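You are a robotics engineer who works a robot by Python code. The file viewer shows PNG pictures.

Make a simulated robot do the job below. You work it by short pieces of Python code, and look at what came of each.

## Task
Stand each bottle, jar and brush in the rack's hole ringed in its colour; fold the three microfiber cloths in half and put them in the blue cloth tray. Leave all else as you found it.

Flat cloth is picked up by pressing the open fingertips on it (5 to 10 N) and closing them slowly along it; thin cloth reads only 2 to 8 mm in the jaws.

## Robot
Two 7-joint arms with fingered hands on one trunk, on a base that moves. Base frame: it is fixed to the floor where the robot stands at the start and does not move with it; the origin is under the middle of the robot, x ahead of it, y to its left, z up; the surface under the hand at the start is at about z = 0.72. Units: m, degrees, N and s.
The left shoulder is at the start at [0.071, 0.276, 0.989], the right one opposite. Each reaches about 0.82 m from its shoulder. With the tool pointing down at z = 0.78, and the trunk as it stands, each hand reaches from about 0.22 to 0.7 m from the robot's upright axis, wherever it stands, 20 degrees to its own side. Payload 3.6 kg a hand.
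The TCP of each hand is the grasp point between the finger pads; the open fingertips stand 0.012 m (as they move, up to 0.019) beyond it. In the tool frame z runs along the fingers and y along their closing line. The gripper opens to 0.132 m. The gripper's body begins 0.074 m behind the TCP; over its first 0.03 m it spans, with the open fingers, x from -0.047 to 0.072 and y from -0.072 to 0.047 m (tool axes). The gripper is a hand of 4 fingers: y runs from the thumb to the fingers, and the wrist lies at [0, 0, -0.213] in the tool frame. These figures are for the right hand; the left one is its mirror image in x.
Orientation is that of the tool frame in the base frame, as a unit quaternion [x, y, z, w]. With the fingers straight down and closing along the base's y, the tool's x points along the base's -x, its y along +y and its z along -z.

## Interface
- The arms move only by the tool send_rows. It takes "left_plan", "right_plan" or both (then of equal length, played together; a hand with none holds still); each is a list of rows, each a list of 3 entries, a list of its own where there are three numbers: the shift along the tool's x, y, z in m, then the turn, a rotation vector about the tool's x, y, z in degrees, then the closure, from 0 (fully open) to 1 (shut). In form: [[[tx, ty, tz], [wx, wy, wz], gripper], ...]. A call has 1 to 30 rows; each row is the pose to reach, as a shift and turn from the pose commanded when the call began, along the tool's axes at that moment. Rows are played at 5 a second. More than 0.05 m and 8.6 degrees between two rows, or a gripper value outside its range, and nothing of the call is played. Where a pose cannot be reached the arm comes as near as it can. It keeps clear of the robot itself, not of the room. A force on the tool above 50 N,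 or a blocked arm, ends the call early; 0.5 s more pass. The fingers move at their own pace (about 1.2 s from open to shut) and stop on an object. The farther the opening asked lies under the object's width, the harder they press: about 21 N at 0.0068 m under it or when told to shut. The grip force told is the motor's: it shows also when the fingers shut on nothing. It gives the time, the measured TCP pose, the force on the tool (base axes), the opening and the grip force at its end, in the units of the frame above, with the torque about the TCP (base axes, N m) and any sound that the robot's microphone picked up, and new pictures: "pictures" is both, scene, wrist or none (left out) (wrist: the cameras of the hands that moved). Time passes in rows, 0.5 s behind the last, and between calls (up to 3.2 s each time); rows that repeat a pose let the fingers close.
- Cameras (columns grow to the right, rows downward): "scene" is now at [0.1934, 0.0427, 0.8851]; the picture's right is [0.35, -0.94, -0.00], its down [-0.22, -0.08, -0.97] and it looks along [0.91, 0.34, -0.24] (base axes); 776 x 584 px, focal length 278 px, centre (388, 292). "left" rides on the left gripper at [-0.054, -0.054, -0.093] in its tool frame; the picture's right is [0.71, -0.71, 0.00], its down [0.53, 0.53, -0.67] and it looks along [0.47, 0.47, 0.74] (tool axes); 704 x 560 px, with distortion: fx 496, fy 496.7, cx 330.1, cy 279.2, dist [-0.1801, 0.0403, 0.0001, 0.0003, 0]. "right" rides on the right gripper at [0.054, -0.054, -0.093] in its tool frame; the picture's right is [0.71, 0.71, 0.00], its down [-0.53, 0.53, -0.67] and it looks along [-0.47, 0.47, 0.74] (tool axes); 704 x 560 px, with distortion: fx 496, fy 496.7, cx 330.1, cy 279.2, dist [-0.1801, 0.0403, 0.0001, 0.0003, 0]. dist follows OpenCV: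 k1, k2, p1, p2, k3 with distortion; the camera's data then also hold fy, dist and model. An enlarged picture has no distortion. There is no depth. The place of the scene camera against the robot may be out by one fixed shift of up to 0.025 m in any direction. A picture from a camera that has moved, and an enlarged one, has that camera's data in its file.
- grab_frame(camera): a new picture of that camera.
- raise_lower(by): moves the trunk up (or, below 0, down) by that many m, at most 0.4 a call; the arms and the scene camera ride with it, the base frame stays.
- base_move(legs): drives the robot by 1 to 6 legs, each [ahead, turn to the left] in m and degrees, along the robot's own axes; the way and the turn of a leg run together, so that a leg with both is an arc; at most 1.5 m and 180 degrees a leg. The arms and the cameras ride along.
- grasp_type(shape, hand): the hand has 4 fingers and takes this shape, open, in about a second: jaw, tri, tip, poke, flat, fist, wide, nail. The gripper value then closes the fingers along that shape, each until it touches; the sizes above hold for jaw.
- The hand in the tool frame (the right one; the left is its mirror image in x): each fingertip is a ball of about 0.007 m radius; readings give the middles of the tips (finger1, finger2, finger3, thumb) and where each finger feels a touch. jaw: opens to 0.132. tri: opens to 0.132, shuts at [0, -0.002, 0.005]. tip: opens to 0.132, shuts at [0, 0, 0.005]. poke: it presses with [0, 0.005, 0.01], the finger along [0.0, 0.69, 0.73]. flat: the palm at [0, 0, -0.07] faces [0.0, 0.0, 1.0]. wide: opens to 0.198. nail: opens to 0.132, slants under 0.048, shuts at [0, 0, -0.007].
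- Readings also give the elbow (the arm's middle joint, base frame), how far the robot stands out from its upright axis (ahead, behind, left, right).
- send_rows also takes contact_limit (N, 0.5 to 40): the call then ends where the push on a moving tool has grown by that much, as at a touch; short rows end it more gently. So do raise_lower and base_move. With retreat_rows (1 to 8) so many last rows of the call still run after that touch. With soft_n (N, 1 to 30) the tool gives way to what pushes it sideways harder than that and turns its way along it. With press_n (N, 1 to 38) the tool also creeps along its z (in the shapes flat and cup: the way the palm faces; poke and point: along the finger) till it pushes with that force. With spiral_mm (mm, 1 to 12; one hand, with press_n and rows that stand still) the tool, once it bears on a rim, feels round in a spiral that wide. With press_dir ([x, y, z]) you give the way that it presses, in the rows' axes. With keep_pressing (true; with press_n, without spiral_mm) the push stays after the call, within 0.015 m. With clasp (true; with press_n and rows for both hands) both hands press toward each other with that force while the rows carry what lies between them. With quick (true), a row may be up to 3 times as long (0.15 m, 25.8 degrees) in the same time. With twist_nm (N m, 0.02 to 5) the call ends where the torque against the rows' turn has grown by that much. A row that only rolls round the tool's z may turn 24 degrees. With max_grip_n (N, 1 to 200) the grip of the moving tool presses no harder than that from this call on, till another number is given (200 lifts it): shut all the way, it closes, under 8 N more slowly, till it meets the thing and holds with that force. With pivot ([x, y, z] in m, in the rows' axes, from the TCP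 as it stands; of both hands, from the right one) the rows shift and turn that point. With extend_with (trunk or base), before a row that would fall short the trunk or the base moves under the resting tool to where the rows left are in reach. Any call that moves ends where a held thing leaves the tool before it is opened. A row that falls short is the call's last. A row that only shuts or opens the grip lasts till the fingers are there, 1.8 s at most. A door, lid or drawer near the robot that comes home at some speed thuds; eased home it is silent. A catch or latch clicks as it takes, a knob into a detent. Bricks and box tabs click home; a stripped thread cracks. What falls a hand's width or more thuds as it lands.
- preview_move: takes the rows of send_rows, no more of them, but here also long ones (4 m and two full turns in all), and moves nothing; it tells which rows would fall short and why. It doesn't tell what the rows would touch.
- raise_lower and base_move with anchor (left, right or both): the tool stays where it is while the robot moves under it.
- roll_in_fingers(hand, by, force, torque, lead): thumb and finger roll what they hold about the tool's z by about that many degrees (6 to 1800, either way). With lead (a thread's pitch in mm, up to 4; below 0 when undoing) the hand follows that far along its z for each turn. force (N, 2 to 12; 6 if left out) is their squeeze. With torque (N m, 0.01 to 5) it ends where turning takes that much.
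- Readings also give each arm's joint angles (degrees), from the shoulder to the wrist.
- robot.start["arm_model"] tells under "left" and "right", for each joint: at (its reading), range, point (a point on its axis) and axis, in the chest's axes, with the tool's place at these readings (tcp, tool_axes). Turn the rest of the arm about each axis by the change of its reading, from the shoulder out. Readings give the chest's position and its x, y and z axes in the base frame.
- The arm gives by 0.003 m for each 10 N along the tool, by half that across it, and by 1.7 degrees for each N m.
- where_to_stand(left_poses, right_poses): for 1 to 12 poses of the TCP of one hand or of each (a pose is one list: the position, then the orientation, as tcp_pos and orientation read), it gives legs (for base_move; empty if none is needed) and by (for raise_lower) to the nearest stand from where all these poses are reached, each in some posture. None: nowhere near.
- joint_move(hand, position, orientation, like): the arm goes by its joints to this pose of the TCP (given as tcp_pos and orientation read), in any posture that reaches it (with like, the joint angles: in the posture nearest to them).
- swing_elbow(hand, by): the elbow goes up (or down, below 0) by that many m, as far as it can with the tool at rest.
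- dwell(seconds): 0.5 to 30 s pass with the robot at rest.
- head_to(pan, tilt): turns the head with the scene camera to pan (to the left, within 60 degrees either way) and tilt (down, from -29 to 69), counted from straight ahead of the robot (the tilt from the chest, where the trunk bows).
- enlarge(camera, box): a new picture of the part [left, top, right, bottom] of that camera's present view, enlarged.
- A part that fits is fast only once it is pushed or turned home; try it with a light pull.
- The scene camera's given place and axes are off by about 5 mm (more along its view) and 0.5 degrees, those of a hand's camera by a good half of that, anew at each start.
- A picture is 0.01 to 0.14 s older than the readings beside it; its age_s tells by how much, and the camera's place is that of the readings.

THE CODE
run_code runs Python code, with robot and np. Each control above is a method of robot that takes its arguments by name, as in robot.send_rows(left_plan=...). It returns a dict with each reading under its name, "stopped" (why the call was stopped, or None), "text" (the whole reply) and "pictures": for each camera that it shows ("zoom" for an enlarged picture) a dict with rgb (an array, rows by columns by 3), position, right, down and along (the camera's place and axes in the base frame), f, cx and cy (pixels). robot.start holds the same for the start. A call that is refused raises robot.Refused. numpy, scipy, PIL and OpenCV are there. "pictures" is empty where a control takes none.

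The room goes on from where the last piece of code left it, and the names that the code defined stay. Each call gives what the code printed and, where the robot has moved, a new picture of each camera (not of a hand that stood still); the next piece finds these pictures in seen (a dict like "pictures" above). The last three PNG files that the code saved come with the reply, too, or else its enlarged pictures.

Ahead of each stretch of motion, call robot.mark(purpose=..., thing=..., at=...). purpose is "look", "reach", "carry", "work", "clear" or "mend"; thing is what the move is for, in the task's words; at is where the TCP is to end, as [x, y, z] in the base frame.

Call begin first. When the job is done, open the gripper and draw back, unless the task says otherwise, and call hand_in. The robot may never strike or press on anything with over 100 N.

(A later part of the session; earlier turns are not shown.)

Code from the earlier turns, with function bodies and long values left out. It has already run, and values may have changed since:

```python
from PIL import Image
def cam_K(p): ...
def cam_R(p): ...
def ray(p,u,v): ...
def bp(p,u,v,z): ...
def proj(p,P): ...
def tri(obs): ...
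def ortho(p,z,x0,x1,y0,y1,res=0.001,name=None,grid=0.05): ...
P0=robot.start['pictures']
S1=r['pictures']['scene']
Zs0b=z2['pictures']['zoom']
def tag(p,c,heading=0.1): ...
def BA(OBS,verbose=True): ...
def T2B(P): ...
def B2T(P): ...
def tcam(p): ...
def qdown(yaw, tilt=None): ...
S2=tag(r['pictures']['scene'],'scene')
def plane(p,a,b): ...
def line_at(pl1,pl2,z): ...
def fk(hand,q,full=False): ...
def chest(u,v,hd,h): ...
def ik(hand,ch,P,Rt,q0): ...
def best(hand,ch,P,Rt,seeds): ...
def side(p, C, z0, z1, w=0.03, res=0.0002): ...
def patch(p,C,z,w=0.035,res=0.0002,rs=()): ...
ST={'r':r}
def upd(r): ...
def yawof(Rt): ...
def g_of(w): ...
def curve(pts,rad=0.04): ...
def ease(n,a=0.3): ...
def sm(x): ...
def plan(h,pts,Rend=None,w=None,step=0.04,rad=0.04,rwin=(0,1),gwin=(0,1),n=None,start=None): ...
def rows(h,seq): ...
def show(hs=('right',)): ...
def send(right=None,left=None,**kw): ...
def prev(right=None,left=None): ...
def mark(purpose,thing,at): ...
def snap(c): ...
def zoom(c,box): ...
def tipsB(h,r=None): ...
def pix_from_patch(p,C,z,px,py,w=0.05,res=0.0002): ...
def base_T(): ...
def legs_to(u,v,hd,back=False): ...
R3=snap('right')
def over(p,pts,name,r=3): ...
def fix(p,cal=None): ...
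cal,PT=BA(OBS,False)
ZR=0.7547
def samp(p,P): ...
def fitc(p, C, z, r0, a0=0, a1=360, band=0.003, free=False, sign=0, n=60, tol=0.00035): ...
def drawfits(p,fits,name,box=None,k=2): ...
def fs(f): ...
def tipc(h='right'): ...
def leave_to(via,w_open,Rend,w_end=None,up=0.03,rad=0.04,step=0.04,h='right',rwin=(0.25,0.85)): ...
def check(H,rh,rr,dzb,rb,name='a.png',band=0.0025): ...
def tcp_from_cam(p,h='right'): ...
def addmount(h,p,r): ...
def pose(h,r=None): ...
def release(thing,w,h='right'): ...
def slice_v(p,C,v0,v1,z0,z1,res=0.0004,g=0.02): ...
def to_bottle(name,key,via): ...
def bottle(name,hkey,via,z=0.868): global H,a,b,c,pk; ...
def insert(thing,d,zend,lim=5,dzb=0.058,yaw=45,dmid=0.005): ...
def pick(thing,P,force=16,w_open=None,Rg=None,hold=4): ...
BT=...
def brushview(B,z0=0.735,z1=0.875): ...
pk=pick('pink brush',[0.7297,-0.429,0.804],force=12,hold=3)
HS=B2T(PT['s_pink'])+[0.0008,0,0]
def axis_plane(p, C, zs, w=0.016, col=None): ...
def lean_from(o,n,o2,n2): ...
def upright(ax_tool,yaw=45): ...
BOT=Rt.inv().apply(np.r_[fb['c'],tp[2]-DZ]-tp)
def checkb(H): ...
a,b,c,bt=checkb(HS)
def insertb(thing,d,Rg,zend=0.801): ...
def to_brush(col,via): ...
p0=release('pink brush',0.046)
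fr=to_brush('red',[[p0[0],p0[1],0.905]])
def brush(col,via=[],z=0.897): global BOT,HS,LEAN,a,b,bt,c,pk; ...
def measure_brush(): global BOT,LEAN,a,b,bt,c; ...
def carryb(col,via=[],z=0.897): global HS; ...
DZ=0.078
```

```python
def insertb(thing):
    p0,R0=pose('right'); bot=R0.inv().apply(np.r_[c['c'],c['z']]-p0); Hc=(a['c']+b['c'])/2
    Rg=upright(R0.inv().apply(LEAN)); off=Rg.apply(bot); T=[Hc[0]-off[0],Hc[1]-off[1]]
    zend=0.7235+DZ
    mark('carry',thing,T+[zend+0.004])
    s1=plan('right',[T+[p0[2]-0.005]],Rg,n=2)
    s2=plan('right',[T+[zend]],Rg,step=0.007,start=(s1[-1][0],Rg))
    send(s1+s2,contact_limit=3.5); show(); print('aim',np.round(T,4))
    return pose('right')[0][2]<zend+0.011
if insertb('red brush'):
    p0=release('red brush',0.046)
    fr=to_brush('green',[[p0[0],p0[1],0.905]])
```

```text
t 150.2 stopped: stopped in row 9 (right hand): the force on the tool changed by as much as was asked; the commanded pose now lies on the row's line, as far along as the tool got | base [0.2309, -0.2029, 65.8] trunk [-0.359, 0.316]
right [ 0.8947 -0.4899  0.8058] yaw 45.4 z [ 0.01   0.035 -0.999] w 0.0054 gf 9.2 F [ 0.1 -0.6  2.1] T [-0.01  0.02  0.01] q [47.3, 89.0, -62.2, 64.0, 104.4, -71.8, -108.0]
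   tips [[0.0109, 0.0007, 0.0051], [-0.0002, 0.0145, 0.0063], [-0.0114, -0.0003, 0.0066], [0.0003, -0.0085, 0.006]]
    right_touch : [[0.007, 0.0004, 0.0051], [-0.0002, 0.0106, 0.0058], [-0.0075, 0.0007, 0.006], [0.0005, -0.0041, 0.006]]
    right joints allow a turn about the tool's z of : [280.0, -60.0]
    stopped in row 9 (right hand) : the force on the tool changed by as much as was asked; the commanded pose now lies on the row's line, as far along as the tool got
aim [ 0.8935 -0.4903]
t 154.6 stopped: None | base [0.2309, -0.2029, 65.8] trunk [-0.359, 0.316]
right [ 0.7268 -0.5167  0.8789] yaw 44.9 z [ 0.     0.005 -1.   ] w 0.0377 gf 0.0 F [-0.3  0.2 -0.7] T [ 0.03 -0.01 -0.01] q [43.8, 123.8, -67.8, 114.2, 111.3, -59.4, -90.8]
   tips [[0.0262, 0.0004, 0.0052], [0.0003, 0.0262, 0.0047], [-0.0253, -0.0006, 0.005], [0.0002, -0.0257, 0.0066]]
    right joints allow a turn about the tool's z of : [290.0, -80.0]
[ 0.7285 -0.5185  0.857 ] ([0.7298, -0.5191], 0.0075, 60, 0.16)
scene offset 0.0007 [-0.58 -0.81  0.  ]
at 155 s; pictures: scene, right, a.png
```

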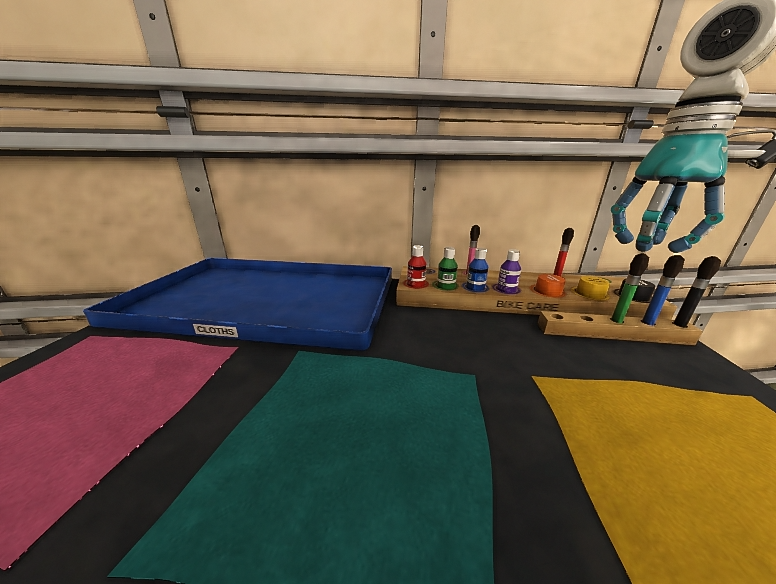

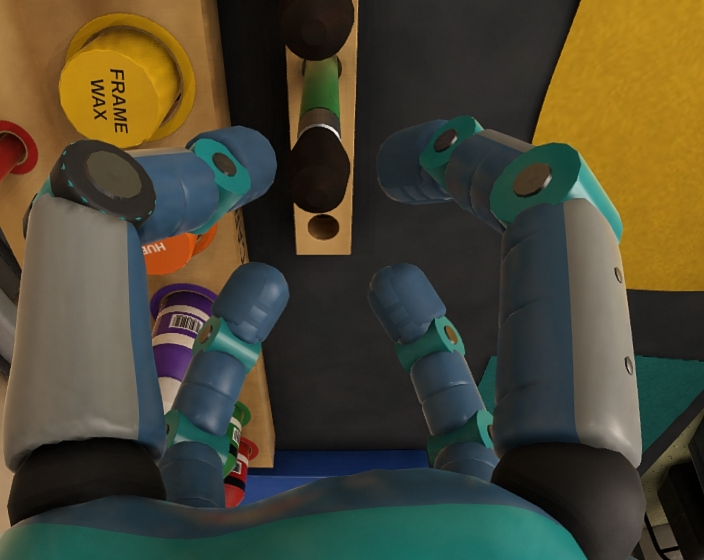

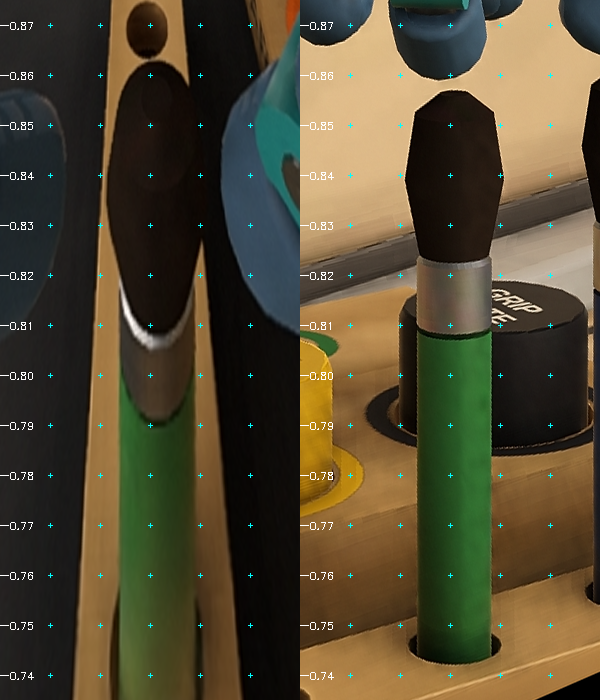

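```python
def held_ok(lo=0.011,hi=0.019):
    r=ST['r']; t=r.get('right_touch')
    if not t or any(x is None or len(x)!=3 for x in t): return False
    t=np.array(t,float); return len(t)==4 and lo<np.linalg.norm(t[0]-t[2])<hi and lo<np.linalg.norm(t[1]-t[3])<hi and r['right_gripper_force']>7
pk=pick('green brush',[fr['c'][0],fr['c'][1],0.804],force=12,hold=3)
DZ=float(np.clip((pk[2]+0.804)/2-0.7255,0.077,0.080))
if held_ok(): carryb('green')
```

```text
t 158.2 stopped: None | base [0.2309, -0.2029, 65.8] trunk [-0.359, 0.316]
right [ 0.7291 -0.5196  0.8058] yaw 44.8 z [ 0.001 -0.006 -1.   ] w 0.0064 gf 8.4 F [ 0.7 -0.5  0.9] T [ 0.   -0.04 -0.05] q [38.6, 115.9, -71.8, 112.0, 103.6, -50.7, -86.9]
   tips [[0.0108, -0.0001, 0.0054], [-0.0001, 0.0142, 0.0055], [-0.012, 0.0004, 0.0059], [-0.0002, -0.0075, 0.0049]]
    left_mean force : [0.16, 0.09, 0.16]
    right_mean force : [-0.05, 0.2, 0.44]
    right_touch : [[0.0056, 0.0008, 0.0048], [-0.0013, 0.0098, 0.0059], [-0.0087, 0.001, 0.006], [-0.0014, -0.0036, 0.005]]
    right joints allow a turn about the tool's z of : [260.0, -80.0]
t 161.5 stopped: None | base [0.2309, -0.2029, 65.8] trunk [-0.359, 0.316]
right [ 0.8932 -0.5794  0.8473] yaw 45.1 z [-0.005 -0.001 -1.   ] w 0.0063 gf 9.2 F [-0.3 -0.2 -0.6] T [-0.02  0.04  0.01] q [44.1, 96.2, -62.1, 58.4, 110.0, -75.9, -119.8]
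   tips [[0.0108, -0.0001, 0.0054], [-0.0001, 0.0142, 0.0055], [-0.012, 0.0004, 0.0059], [-0.0002, -0.0075, 0.0049]]
    right_touch : [[0.0047, 0.0004, 0.0055], [-0.0013, 0.0108, 0.0058], [-0.0078, 0.001, 0.0067], [-0.0005, -0.0044, 0.0048]]
    right joints allow a turn about the tool's z of : [290.0, -50.0]
[[0.0031 0.003  0.0029 0.0027 0.0026 0.0025 0.0023 0.0022 0.002 ]
 [0.0147 0.0148 0.0148 0.0147 0.0148 0.0148 0.0149 0.0148 0.0148]] 
 [[-0.004  -0.0021 -0.0019 -0.0019 -0.0023 -0.0009 -0.0013 -0.0013]
 [ 0.0139  0.0157  0.0156  0.0155  0.0142  0.0145  0.015   0.0151]]
lean [-0.009 -0.027 -1.   ] tips centre [ 0.8912 -0.5766  0.8473]
tcp [ 0.8932 -0.5794  0.8473] bottom by hand [ 0.8905 -0.5796  0.7679] hole est [ 0.8923 -0.5797  0.7546]
hole ([0.8917, -0.5787], 0.009, 60, 0.06) 
ring ([0.8916, -0.5788], 0.0157, 89, 0.1) ([0.8916, -0.5787], np.float64(0.0158), 89, 0.08) 
bottom ([0.8911, -0.5814], 0.0074, 60, 0.08)
at 161 s; pictures: scene, right, b.png, a.png
```

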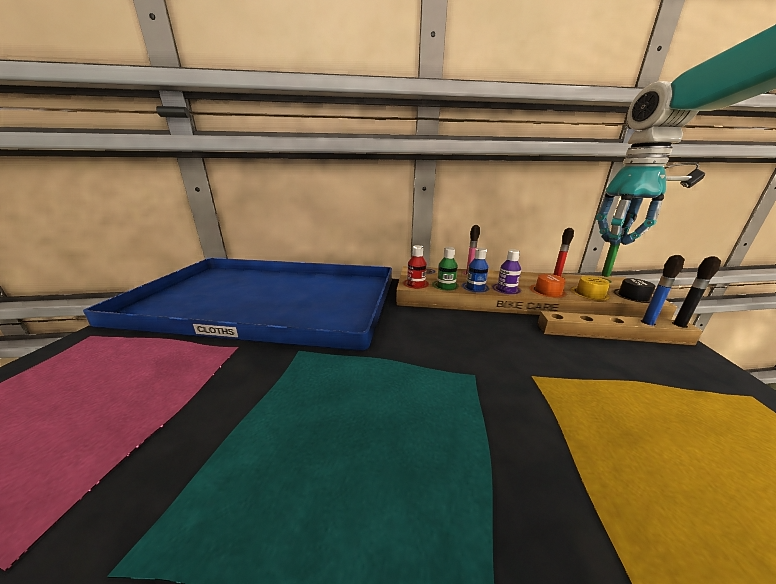

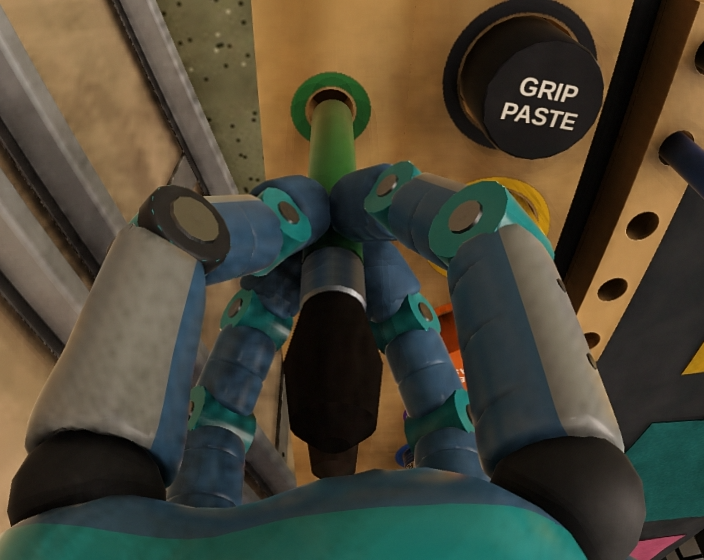

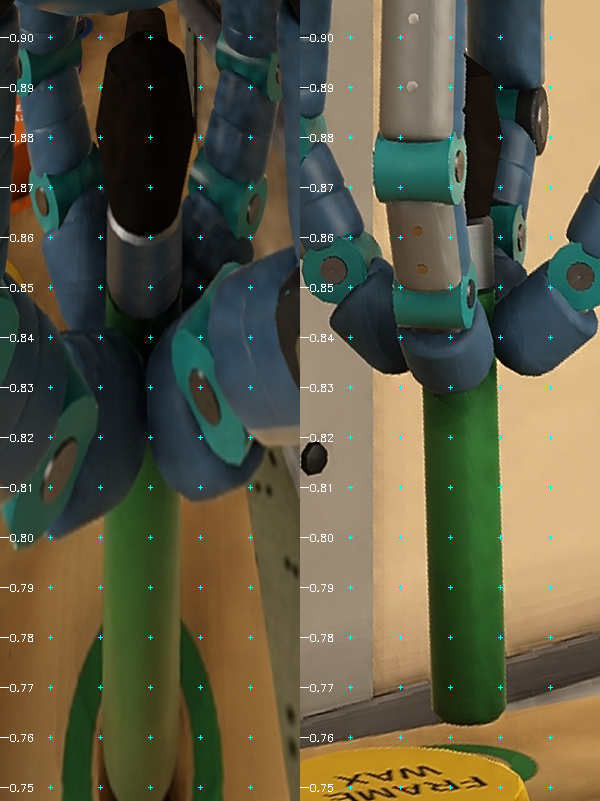

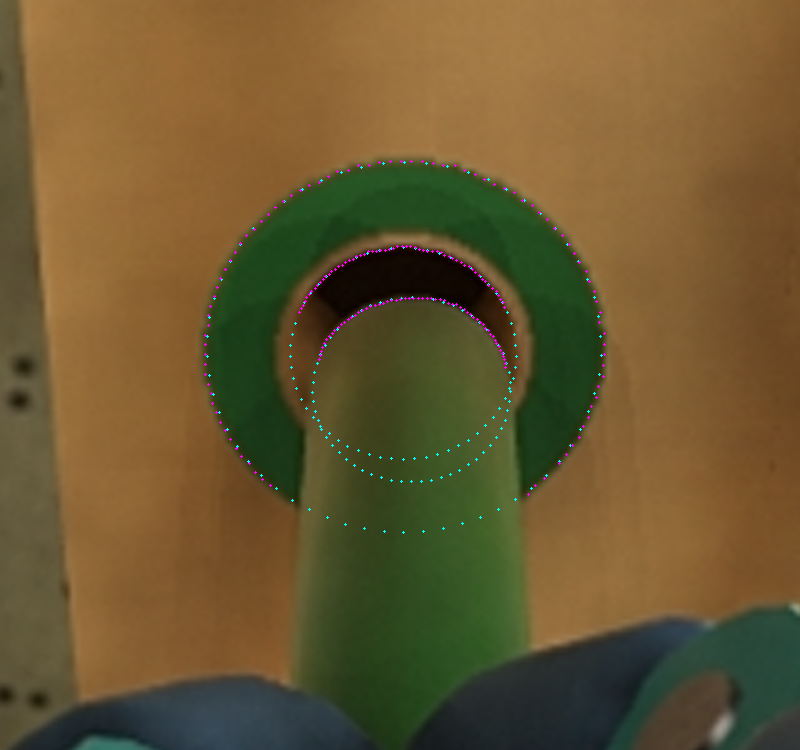

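```python
c['c']=c['c']+[0,0.0011]; DZ=0.081
if insertb('green brush'):
    p0=release('green brush',0.046)
    fr=to_brush('blue',[[p0[0],p0[1],0.905]])
```

```text
t 164.1 stopped: stopped in row 9 (right hand): the force on the tool changed by as much as was asked; the commanded pose now lies on the row's line, as far along as the tool got | base [0.2309, -0.2029, 65.8] trunk [-0.359, 0.316]
right [ 0.8929 -0.5799  0.8092] yaw 44.9 z [ 0.006  0.022 -1.   ] w 0.006 gf 9.2 F [-0.3  0.6  2.7] T [ 0.01 -0.03 -0.01] q [40.4, 93.8, -62.6, 57.1, 112.4, -70.5, -121.3]
   tips [[0.0108, -0.0001, 0.0054], [-0.0001, 0.0142, 0.0055], [-0.012, 0.0004, 0.0059], [-0.0002, -0.0075, 0.0049]]
    right_touch : [[0.0061, 0.0008, 0.0049], [-0.0006, 0.0107, 0.0056], [-0.0078, 0.0006, 0.0058], [-0.0012, -0.0039, 0.0055]]
    right joints allow a turn about the tool's z of : [290.0, -50.0]
    stopped in row 9 (right hand) : the force on the tool changed by as much as was asked; the commanded pose now lies on the row's line, as far along as the tool got
aim [ 0.8929 -0.5801]
t 167.9 stopped: None | base [0.2309, -0.2029, 65.8] trunk [-0.359, 0.316]
right [ 0.7262 -0.5644  0.8776] yaw 45.3 z [ 0.002  0.005 -1.   ] w 0.0367 gf 0.0 F [-0.3  0.2  0.1] T [0.02 0.   0.01] q [35.4, 129.0, -68.4, 111.3, 118.8, -53.5, -103.3]
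   tips [[0.0263, -0.0007, 0.0045], [-0.0002, 0.0248, 0.0052], [-0.0253, -0.0003, 0.0052], [-0.0005, -0.0263, 0.0046]]
    right joints allow a turn about the tool's z of : [300.0, -70.0]
[ 0.7285 -0.5635  0.857 ] ([0.7296, -0.5647], 0.0075, 60, 0.15)
scene offset 0.0009 [-0.64 -0.77  0.  ]
at 168 s; pictures: scene, right, a.png
```

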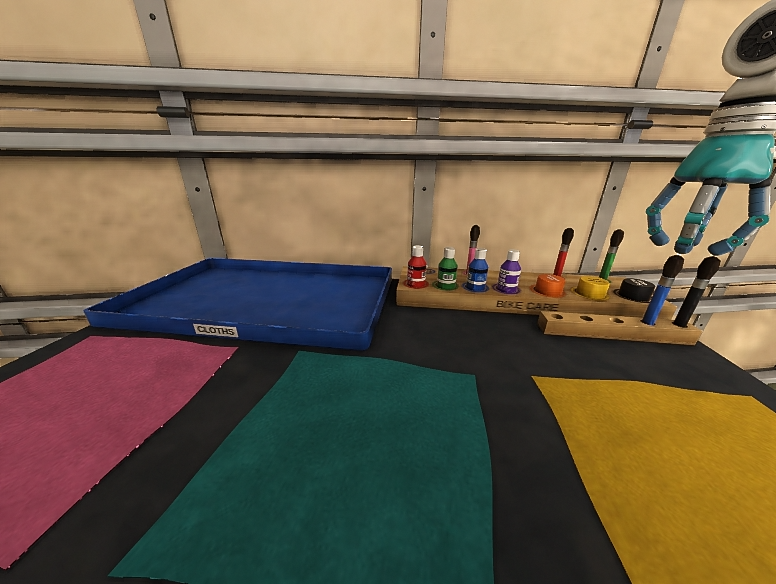

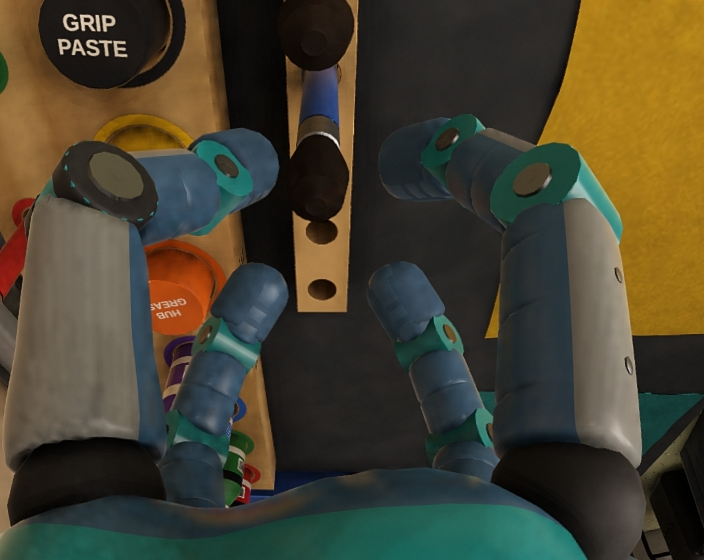

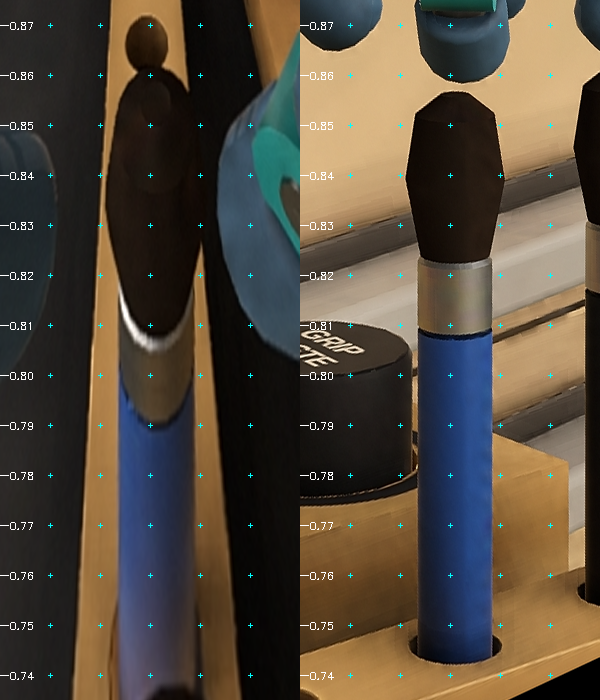

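```python
pk=pick('blue brush',[fr['c'][0],fr['c'][1],0.804],force=12,hold=3)
DZ=float(np.clip(pk[2]-0.7250,0.077,0.081))
if held_ok(): carryb('blue',via=[[0.75,-0.27,0.935]],z=0.90)
```

```text
t 171.6 stopped: None | base [0.2309, -0.2029, 65.8] trunk [-0.359, 0.316]
right [ 0.7306 -0.5662  0.8038] yaw 44.9 z [-0.002  0.    -1.   ] w 0.0054 gf 9.8 F [ 0.1 -0.9 -0.3] T [ 0.01 -0.02  0.  ] q [31.0, 119.8, -71.4, 108.8, 111.4, -45.4, -98.6]
   tips [[0.0092, -0.0001, 0.0049], [0.0, 0.0132, 0.0072], [-0.0142, 0.0001, 0.0052], [0.0005, -0.0096, 0.0067]]
    left_mean force : [0.19, -0.2, 0.44]
    right_mean force : [-0.11, -0.22, 0.52]
    right_touch : [[0.0052, 0.0014, 0.0053], [-0.0009, 0.0083, 0.0073], [-0.0095, 0.001, 0.0057], [-0.0015, -0.0055, 0.0062]]
    right joints allow a turn about the tool's z of : [270.0, -70.0]
t 177.5 stopped: None | base [0.2309, -0.2029, 65.8] trunk [-0.359, 0.316]
right [ 0.8935 -0.218   0.8449] yaw 44.9 z [-0.001 -0.001 -1.   ] w 0.0055 gf 11.6 F [ 0.3 -0.5 -0.4] T [ 0.01 -0.    0.05] q [71.1, 51.9, -51.9, 40.9, 76.7, -91.6, -90.9]
   tips [[0.0092, -0.0001, 0.0049], [0.0, 0.0119, 0.006], [-0.0141, 0.0005, 0.0045], [0.0005, -0.0096, 0.0067]]
    right_touch : [[0.0046, 0.0009, 0.0045], [-0.0009, 0.0097, 0.0059], [-0.01, 0.0011, 0.005], [-0.0007, -0.0049, 0.0052]]
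    right joints allow a turn about the tool's z of : [260.0, -80.0]
[[ 0.0004  0.0002  0.     -0.0001 -0.0003 -0.0004 -0.0006 -0.0007 -0.0008]
 [ 0.0144  0.0143  0.0143  0.0144  0.0144  0.0146  0.0146  0.0146  0.0146]] 
 [[0.0006 0.0006 0.0008 0.0005 0.0005 0.0006 0.0006 0.0006]
 [0.0156 0.0154 0.0159 0.0153 0.0156 0.0154 0.0148 0.0151]]
lean [-0.   -0.03 -1.  ] tips centre [ 0.8944 -0.2155  0.8449]
tcp [ 0.8935 -0.218   0.8449] bottom by hand [ 0.8944 -0.2187  0.7662] hole est [ 0.8932 -0.2191  0.7547]
hole ([0.8921, -0.2198], 0.009, 60, 0.08) 
ring ([0.8921, -0.2198], 0.0157, 88, 0.09) ([0.8921, -0.2199], np.float64(0.0156), 88, 0.09) 
bottom ([0.8939, -0.2197], 0.0074, 55, 0.05)
at 177 s; pictures: scene, right, b.png, a.png
```

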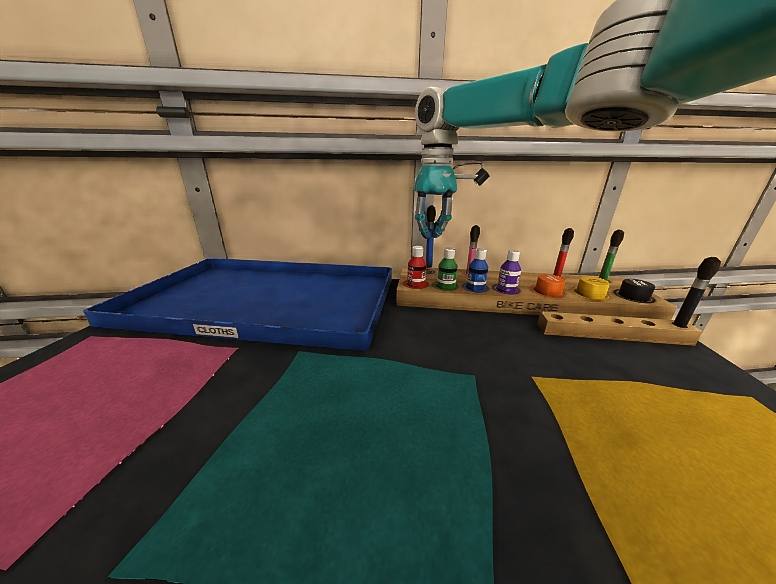

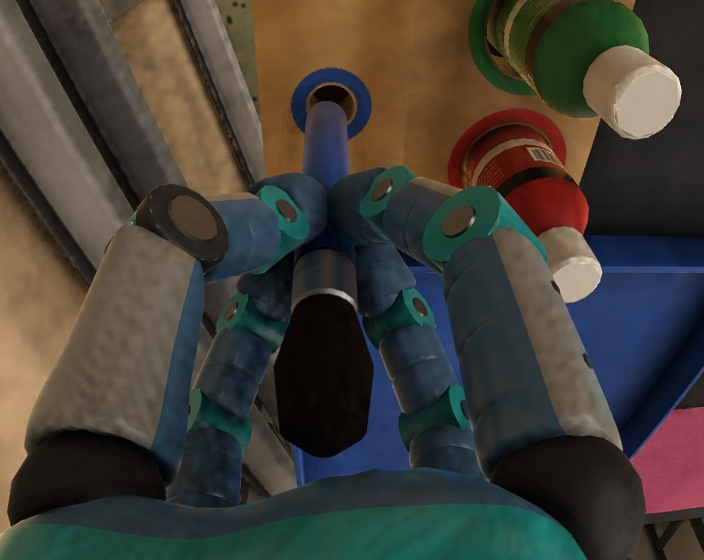

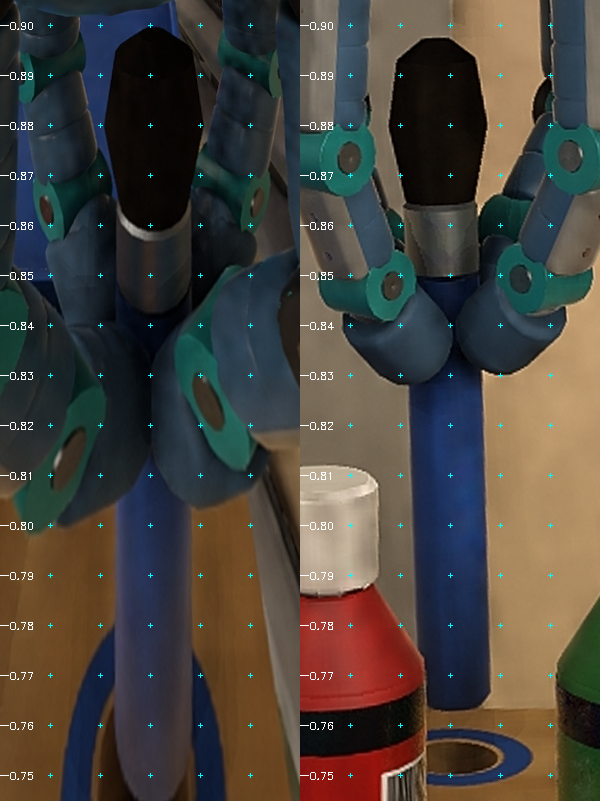

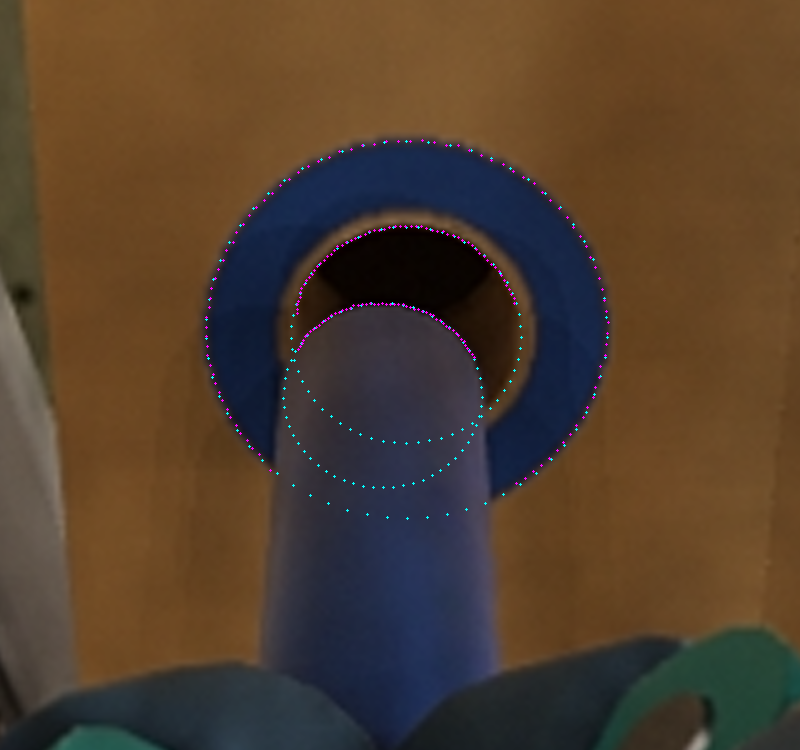

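```python
c['c']=c['c']+[0,0.0002]
if insertb('blue brush'):
    p0=release('blue brush',0.046)
    fr=to_brush('black',[[p0[0],p0[1],0.91]])
```

```text
t 180.1 stopped: stopped in row 9 (right hand): the force on the tool changed by as much as was asked; the commanded pose now lies on the row's line, as far along as the tool got | base [0.2309, -0.2029, 65.8] trunk [-0.36, 0.316]
right [ 0.8912 -0.2174  0.8079] yaw 45.1 z [ 0.001  0.025 -1.   ] w 0.006 gf 12.1 F [ 0.7 -0.5  0.6] T [-0.01  0.    0.03] q [66.9, 51.3, -50.8, 41.9, 76.5, -87.3, -91.0]
   tips [[0.0092, -0.0001, 0.0049], [-0.0006, 0.0127, 0.0061], [-0.0141, 0.0005, 0.0045], [0.0005, -0.0096, 0.0067]]
    right_touch : [[0.0054, 0.0006, 0.0053], [-0.0018, 0.0095, 0.0061], [-0.0101, 0.0008, 0.0051], [-0.0011, -0.0045, 0.0062]]
    right joints allow a turn about the tool's z of : [270.0, -80.0]
    stopped in row 9 (right hand) : the force on the tool changed by as much as was asked; the commanded pose now lies on the row's line, as far along as the tool got
aim [ 0.8916 -0.2206]
t 185.3 stopped: None | base [0.2309, -0.2029, 65.8] trunk [-0.36, 0.316]
right [ 0.7293 -0.6119  0.8756] yaw 44.9 z [-0.003  0.005 -1.   ] w 0.0377 gf 0.1 F [-0.5  0.8 -0.8] T [ 0.02 -0.01 -0.02] q [28.1, 131.7, -70.5, 106.5, 128.0, -49.1, -116.6]
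   tips [[0.0248, -0.0004, 0.0052], [0.0002, 0.0264, 0.0055], [-0.0258, 0.0002, 0.0044], [0.0002, -0.0254, 0.0051]]
    right joints allow a turn about the tool's z of : [310.0, -60.0]
[ 0.7288 -0.6085  0.857 ] ([0.7298, -0.6111], 0.0075, 58, 0.18)
scene offset 0.0012 [-0.68 -0.73  0.  ]
at 185 s; pictures: scene, right, a.png
```

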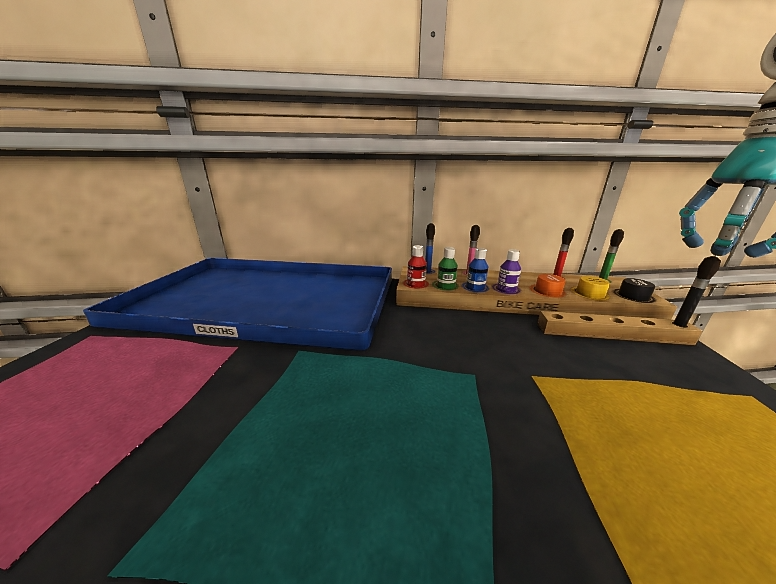

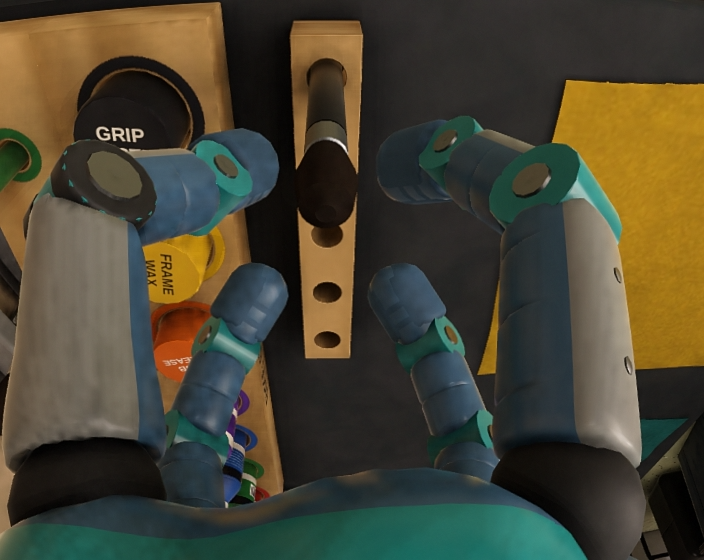

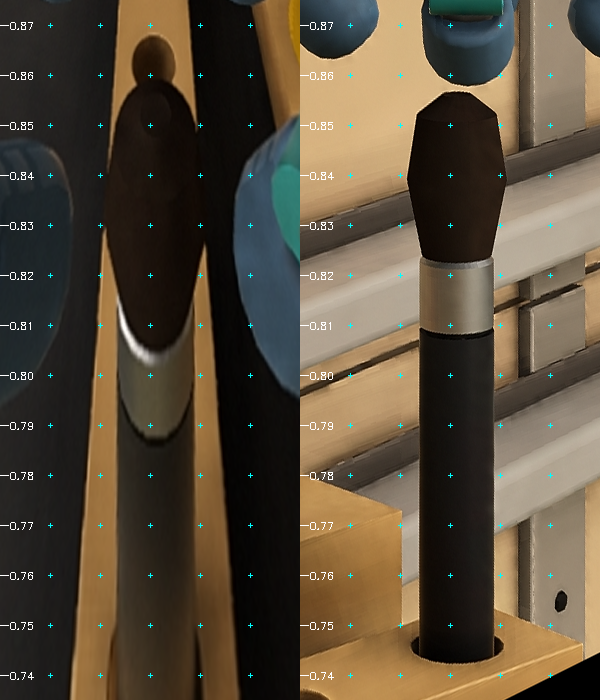

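```python
pk=pick('black brush',[fr['c'][0],fr['c'][1],0.804],force=12,hold=3)
DZ=float(np.clip(pk[2]-0.7250,0.077,0.081))
if held_ok(): carryb('black',via=[[0.80,-0.45,0.905]],z=0.885)
```

```text
t 188.8 stopped: None | base [0.2309, -0.2029, 65.8] trunk [-0.36, 0.316]
right [ 0.7303 -0.6082  0.8041] yaw 45.0 z [ 0.008 -0.001 -1.   ] w 0.0101 gf 8.6 F [ 0.3  0.5 -0.3] T [-0.02 -0.    0.04] q [24.0, 123.0, -72.4, 105.9, 120.3, -40.0, -110.6]
   tips [[0.0113, 0.0001, 0.0052], [0.0006, 0.013, 0.0048], [-0.0129, -0.0008, 0.005], [-0.0003, -0.01, 0.0049]]
    left_mean force : [0.11, -0.47, -0.22]
    right_mean force : [0.25, 0.09, 0.35]
    right_touch : [[0.0069, 0.0008, 0.0054], [-0.0001, 0.0085, 0.005], [-0.0061, 0.0018, 0.0045], [-0.0001, -0.0059, 0.0057]]
    right joints allow a turn about the tool's z of : [310.0, -60.0]
t 192.9 stopped: None | base [0.2309, -0.2029, 65.8] trunk [-0.36, 0.316]
right [ 0.8907 -0.3997  0.8473] yaw 45.0 z [-0.001  0.003 -1.   ] w 0.0106 gf 8.1 F [0.4 0.6 0.5] T [0.03 0.02 0.01] q [48.7, 78.1, -41.7, 65.5, 86.1, -89.4, -95.4]
   tips [[0.0113, 0.0001, 0.0052], [0.0006, 0.013, 0.0048], [-0.011, -0.0001, 0.0047], [-0.0003, -0.01, 0.0049]]
    right_touch : [[0.0066, 0.0006, 0.0052], [0.0007, 0.0095, 0.005], [-0.0078, 0.0012, 0.0043], [-0.0004, -0.0058, 0.0045]]
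    right joints allow a turn about the tool's z of : [270.0, -70.0]
[[-0.0014 -0.0019 -0.0021 -0.003  -0.002  -0.0037  0.0012  0.0011  0.0011]
 [ 0.0152  0.0136  0.014   0.0156  0.0137  0.014   0.0148  0.0145  0.0147]] 
 [[-0.0007 -0.0008 -0.0008 -0.0009 -0.0009 -0.0012 -0.0011 -0.0012]
 [ 0.0158  0.0158  0.0158  0.0155  0.0155  0.0137  0.0156  0.0155]]
lean [ 0.005  0.07  -0.998] tips centre [ 0.8895 -0.3987  0.8473]
tcp [ 0.8907 -0.3997  0.8473] bottom by hand [ 0.8899 -0.3945  0.7684] hole est [ 0.8922 -0.3997  0.7547]
hole ([0.8922, -0.4006], 0.009, 60, 0.07) 
ring ([0.8921, -0.4006], 0.0157, 87, 0.08) ([0.8921, -0.4006], np.float64(0.0156), 87, 0.08) 
bottom ([0.8899, -0.3955], 0.0074, 32, 0.24)
at 193 s; pictures: scene, right, b.png, a.png
```

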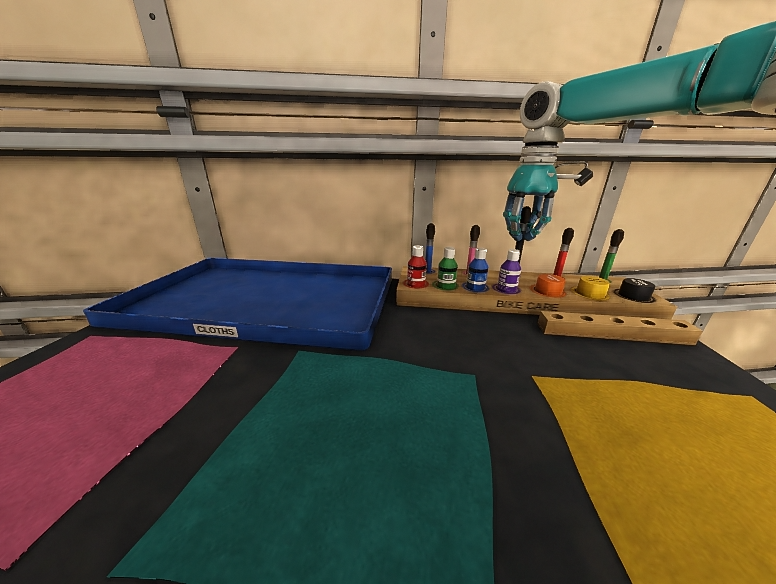

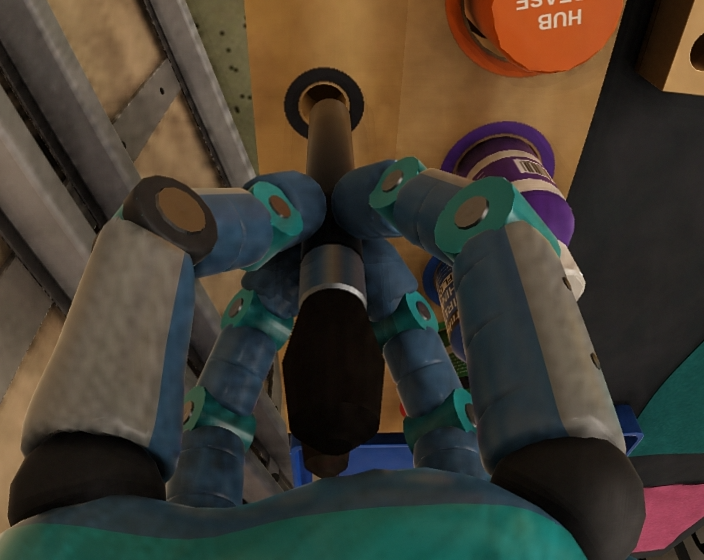

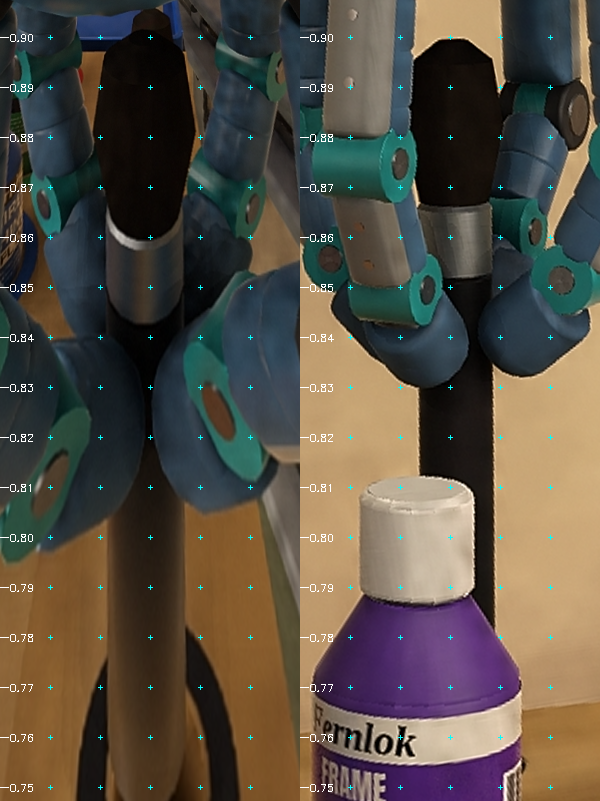

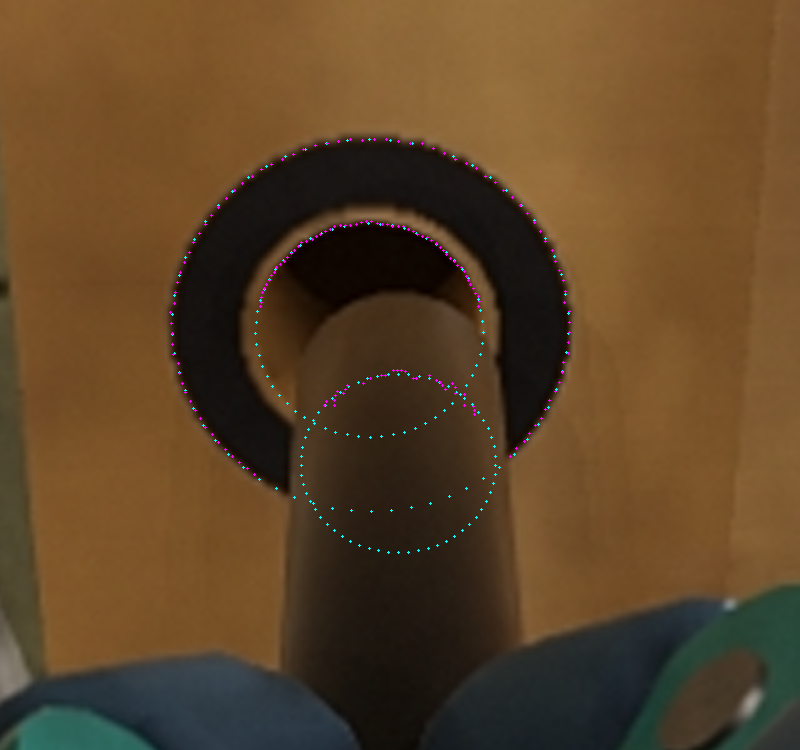

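```python
LEAN=np.array([0.005,-0.013,-1.0]); LEAN/=np.linalg.norm(LEAN)
tp,Rt=pose('right'); DZ=0.0795
BOT=Rt.inv().apply(np.array([0.890,-0.4015,tp[2]-DZ])-tp)
a,b,c,bt=checkb(HS)
```

```text
tcp [ 0.8907 -0.3997  0.8473] bottom by hand [ 0.89   -0.4015  0.7678] hole est [ 0.8922 -0.3997  0.7547]
hole ([0.8922, -0.4006], 0.009, 60, 0.07) 
ring ([0.8921, -0.4006], 0.0157, 87, 0.08) ([0.8921, -0.4006], np.float64(0.0157), 87, 0.08) 
bottom ([0.8899, -0.4018], 0.0074, 56, 0.09)
at 193 s; pictures: a.png
```

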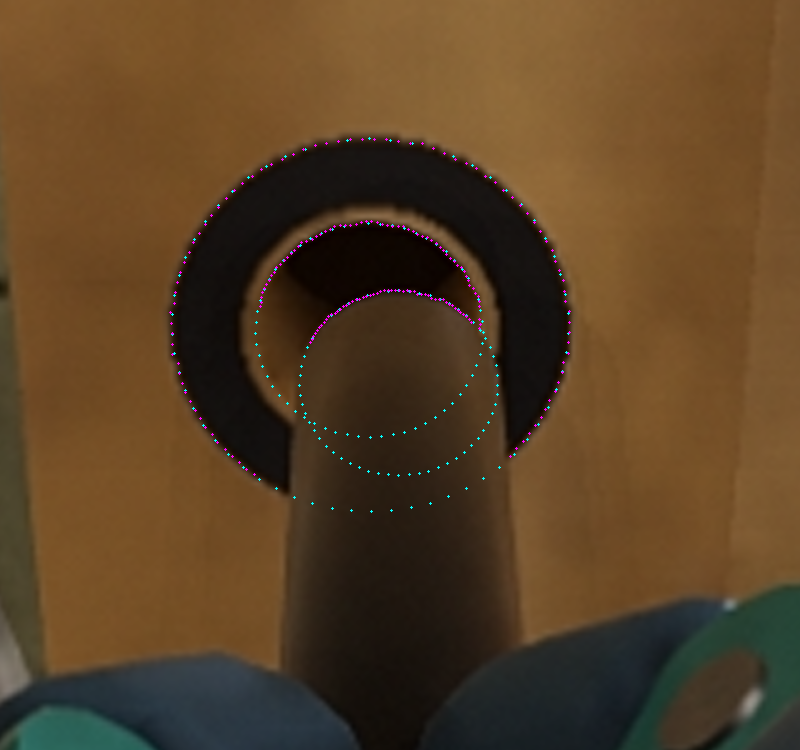

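```python
c['c']=c['c']+[0,0.0003]
okb=insertb('black brush'); print(okb)
```

```text
t 195.7 stopped: stopped in row 9 (right hand): the force on the tool changed by as much as was asked; the commanded pose now lies on the row's line, as far along as the tool got | base [0.2309, -0.2029, 65.8] trunk [-0.359, 0.317]
right [ 0.8931 -0.4008  0.808 ] yaw 45.0 z [-0.002  0.014 -1.   ] w 0.0098 gf 10.2 F [ 0.3 -0.3  2.8] T [ 0.05 -0.01  0.  ] q [45.8, 75.3, -42.0, 62.8, 85.1, -85.1, -97.0]
   tips [[0.0113, 0.0001, 0.0052], [0.0006, 0.013, 0.0048], [-0.011, -0.0001, 0.0047], [-0.0003, -0.01, 0.0049]]
    right_touch : [[0.0073, 0.0011, 0.0056], [-0.0002, 0.0091, 0.0049], [-0.0067, 0.0009, 0.0062], [0.0005, -0.0062, 0.0041]]
    right joints allow a turn about the tool's z of : [270.0, -70.0]
    stopped in row 9 (right hand) : the force on the tool changed by as much as was asked; the commanded pose now lies on the row's line, as far along as the tool got
aim [ 0.8933 -0.3998]
True
at 196 s; pictures: scene, right
```

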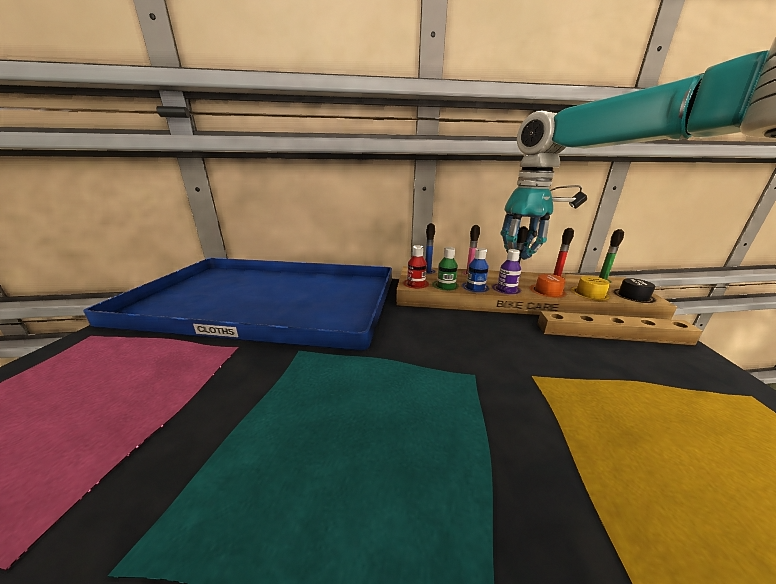

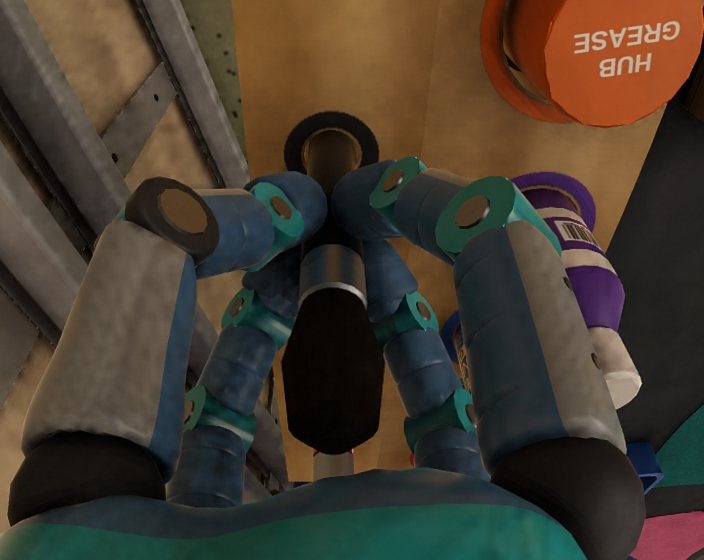

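```python
Sn=snap('scene'); Zt=zoom('scene',[80,225,400,385])
for n,o in dict(FL=[(S1,128,317),(P0['scene'],142,302),(Sn,85,312),(Zs0b,49,261)],FR=[(S1,384,290),(Sn,371,330),(Zs0b,740,256)],BR=[(S1,366,233),(Sn,391,267),(Zs0b,687,187)],BL=[(S1,185,247),(Sn,207,259),(Zs0b,257,189)]).items():
    P,e=tri([(tcam(p),u,v) for p,u,v in o]); print(n,P.round(4),e)
ortho(tcam(S1),0.750,0.58,0.98,-0.2,0.4,0.0006,'a.png',0.02)
ortho(tcam(R3),0.750,0.58,0.98,-0.3,0.4,0.0007,'b.png',0.02)
ortho(tcam(S2),0.722,0.30,0.66,-0.66,0.36,0.0008,'c.png',0.05);
```

```text
FL [0.6306 0.3437 0.7492] [array([-0. ,  1.4]), array([-0.3,  0.1]), array([ 0.1, -1.9]), array([1.8, 0.7])]
FR [ 0.6399 -0.1333  0.7457] [array([ 0.7, -1.3]), array([-1. ,  1.1]), array([-0.7,  1.1])]
BR [ 0.9151 -0.1304  0.7512] [array([ 0.2, -0. ]), array([0. , 0.1]), array([-0.6, -0.1])]
BL [0.9141 0.3469 0.75  ] [array([0.4, 0.4]), array([ 0. , -0.6]), array([-0.8,  0.5])]
at 196 s; pictures: a.png, b.png, c.png
```

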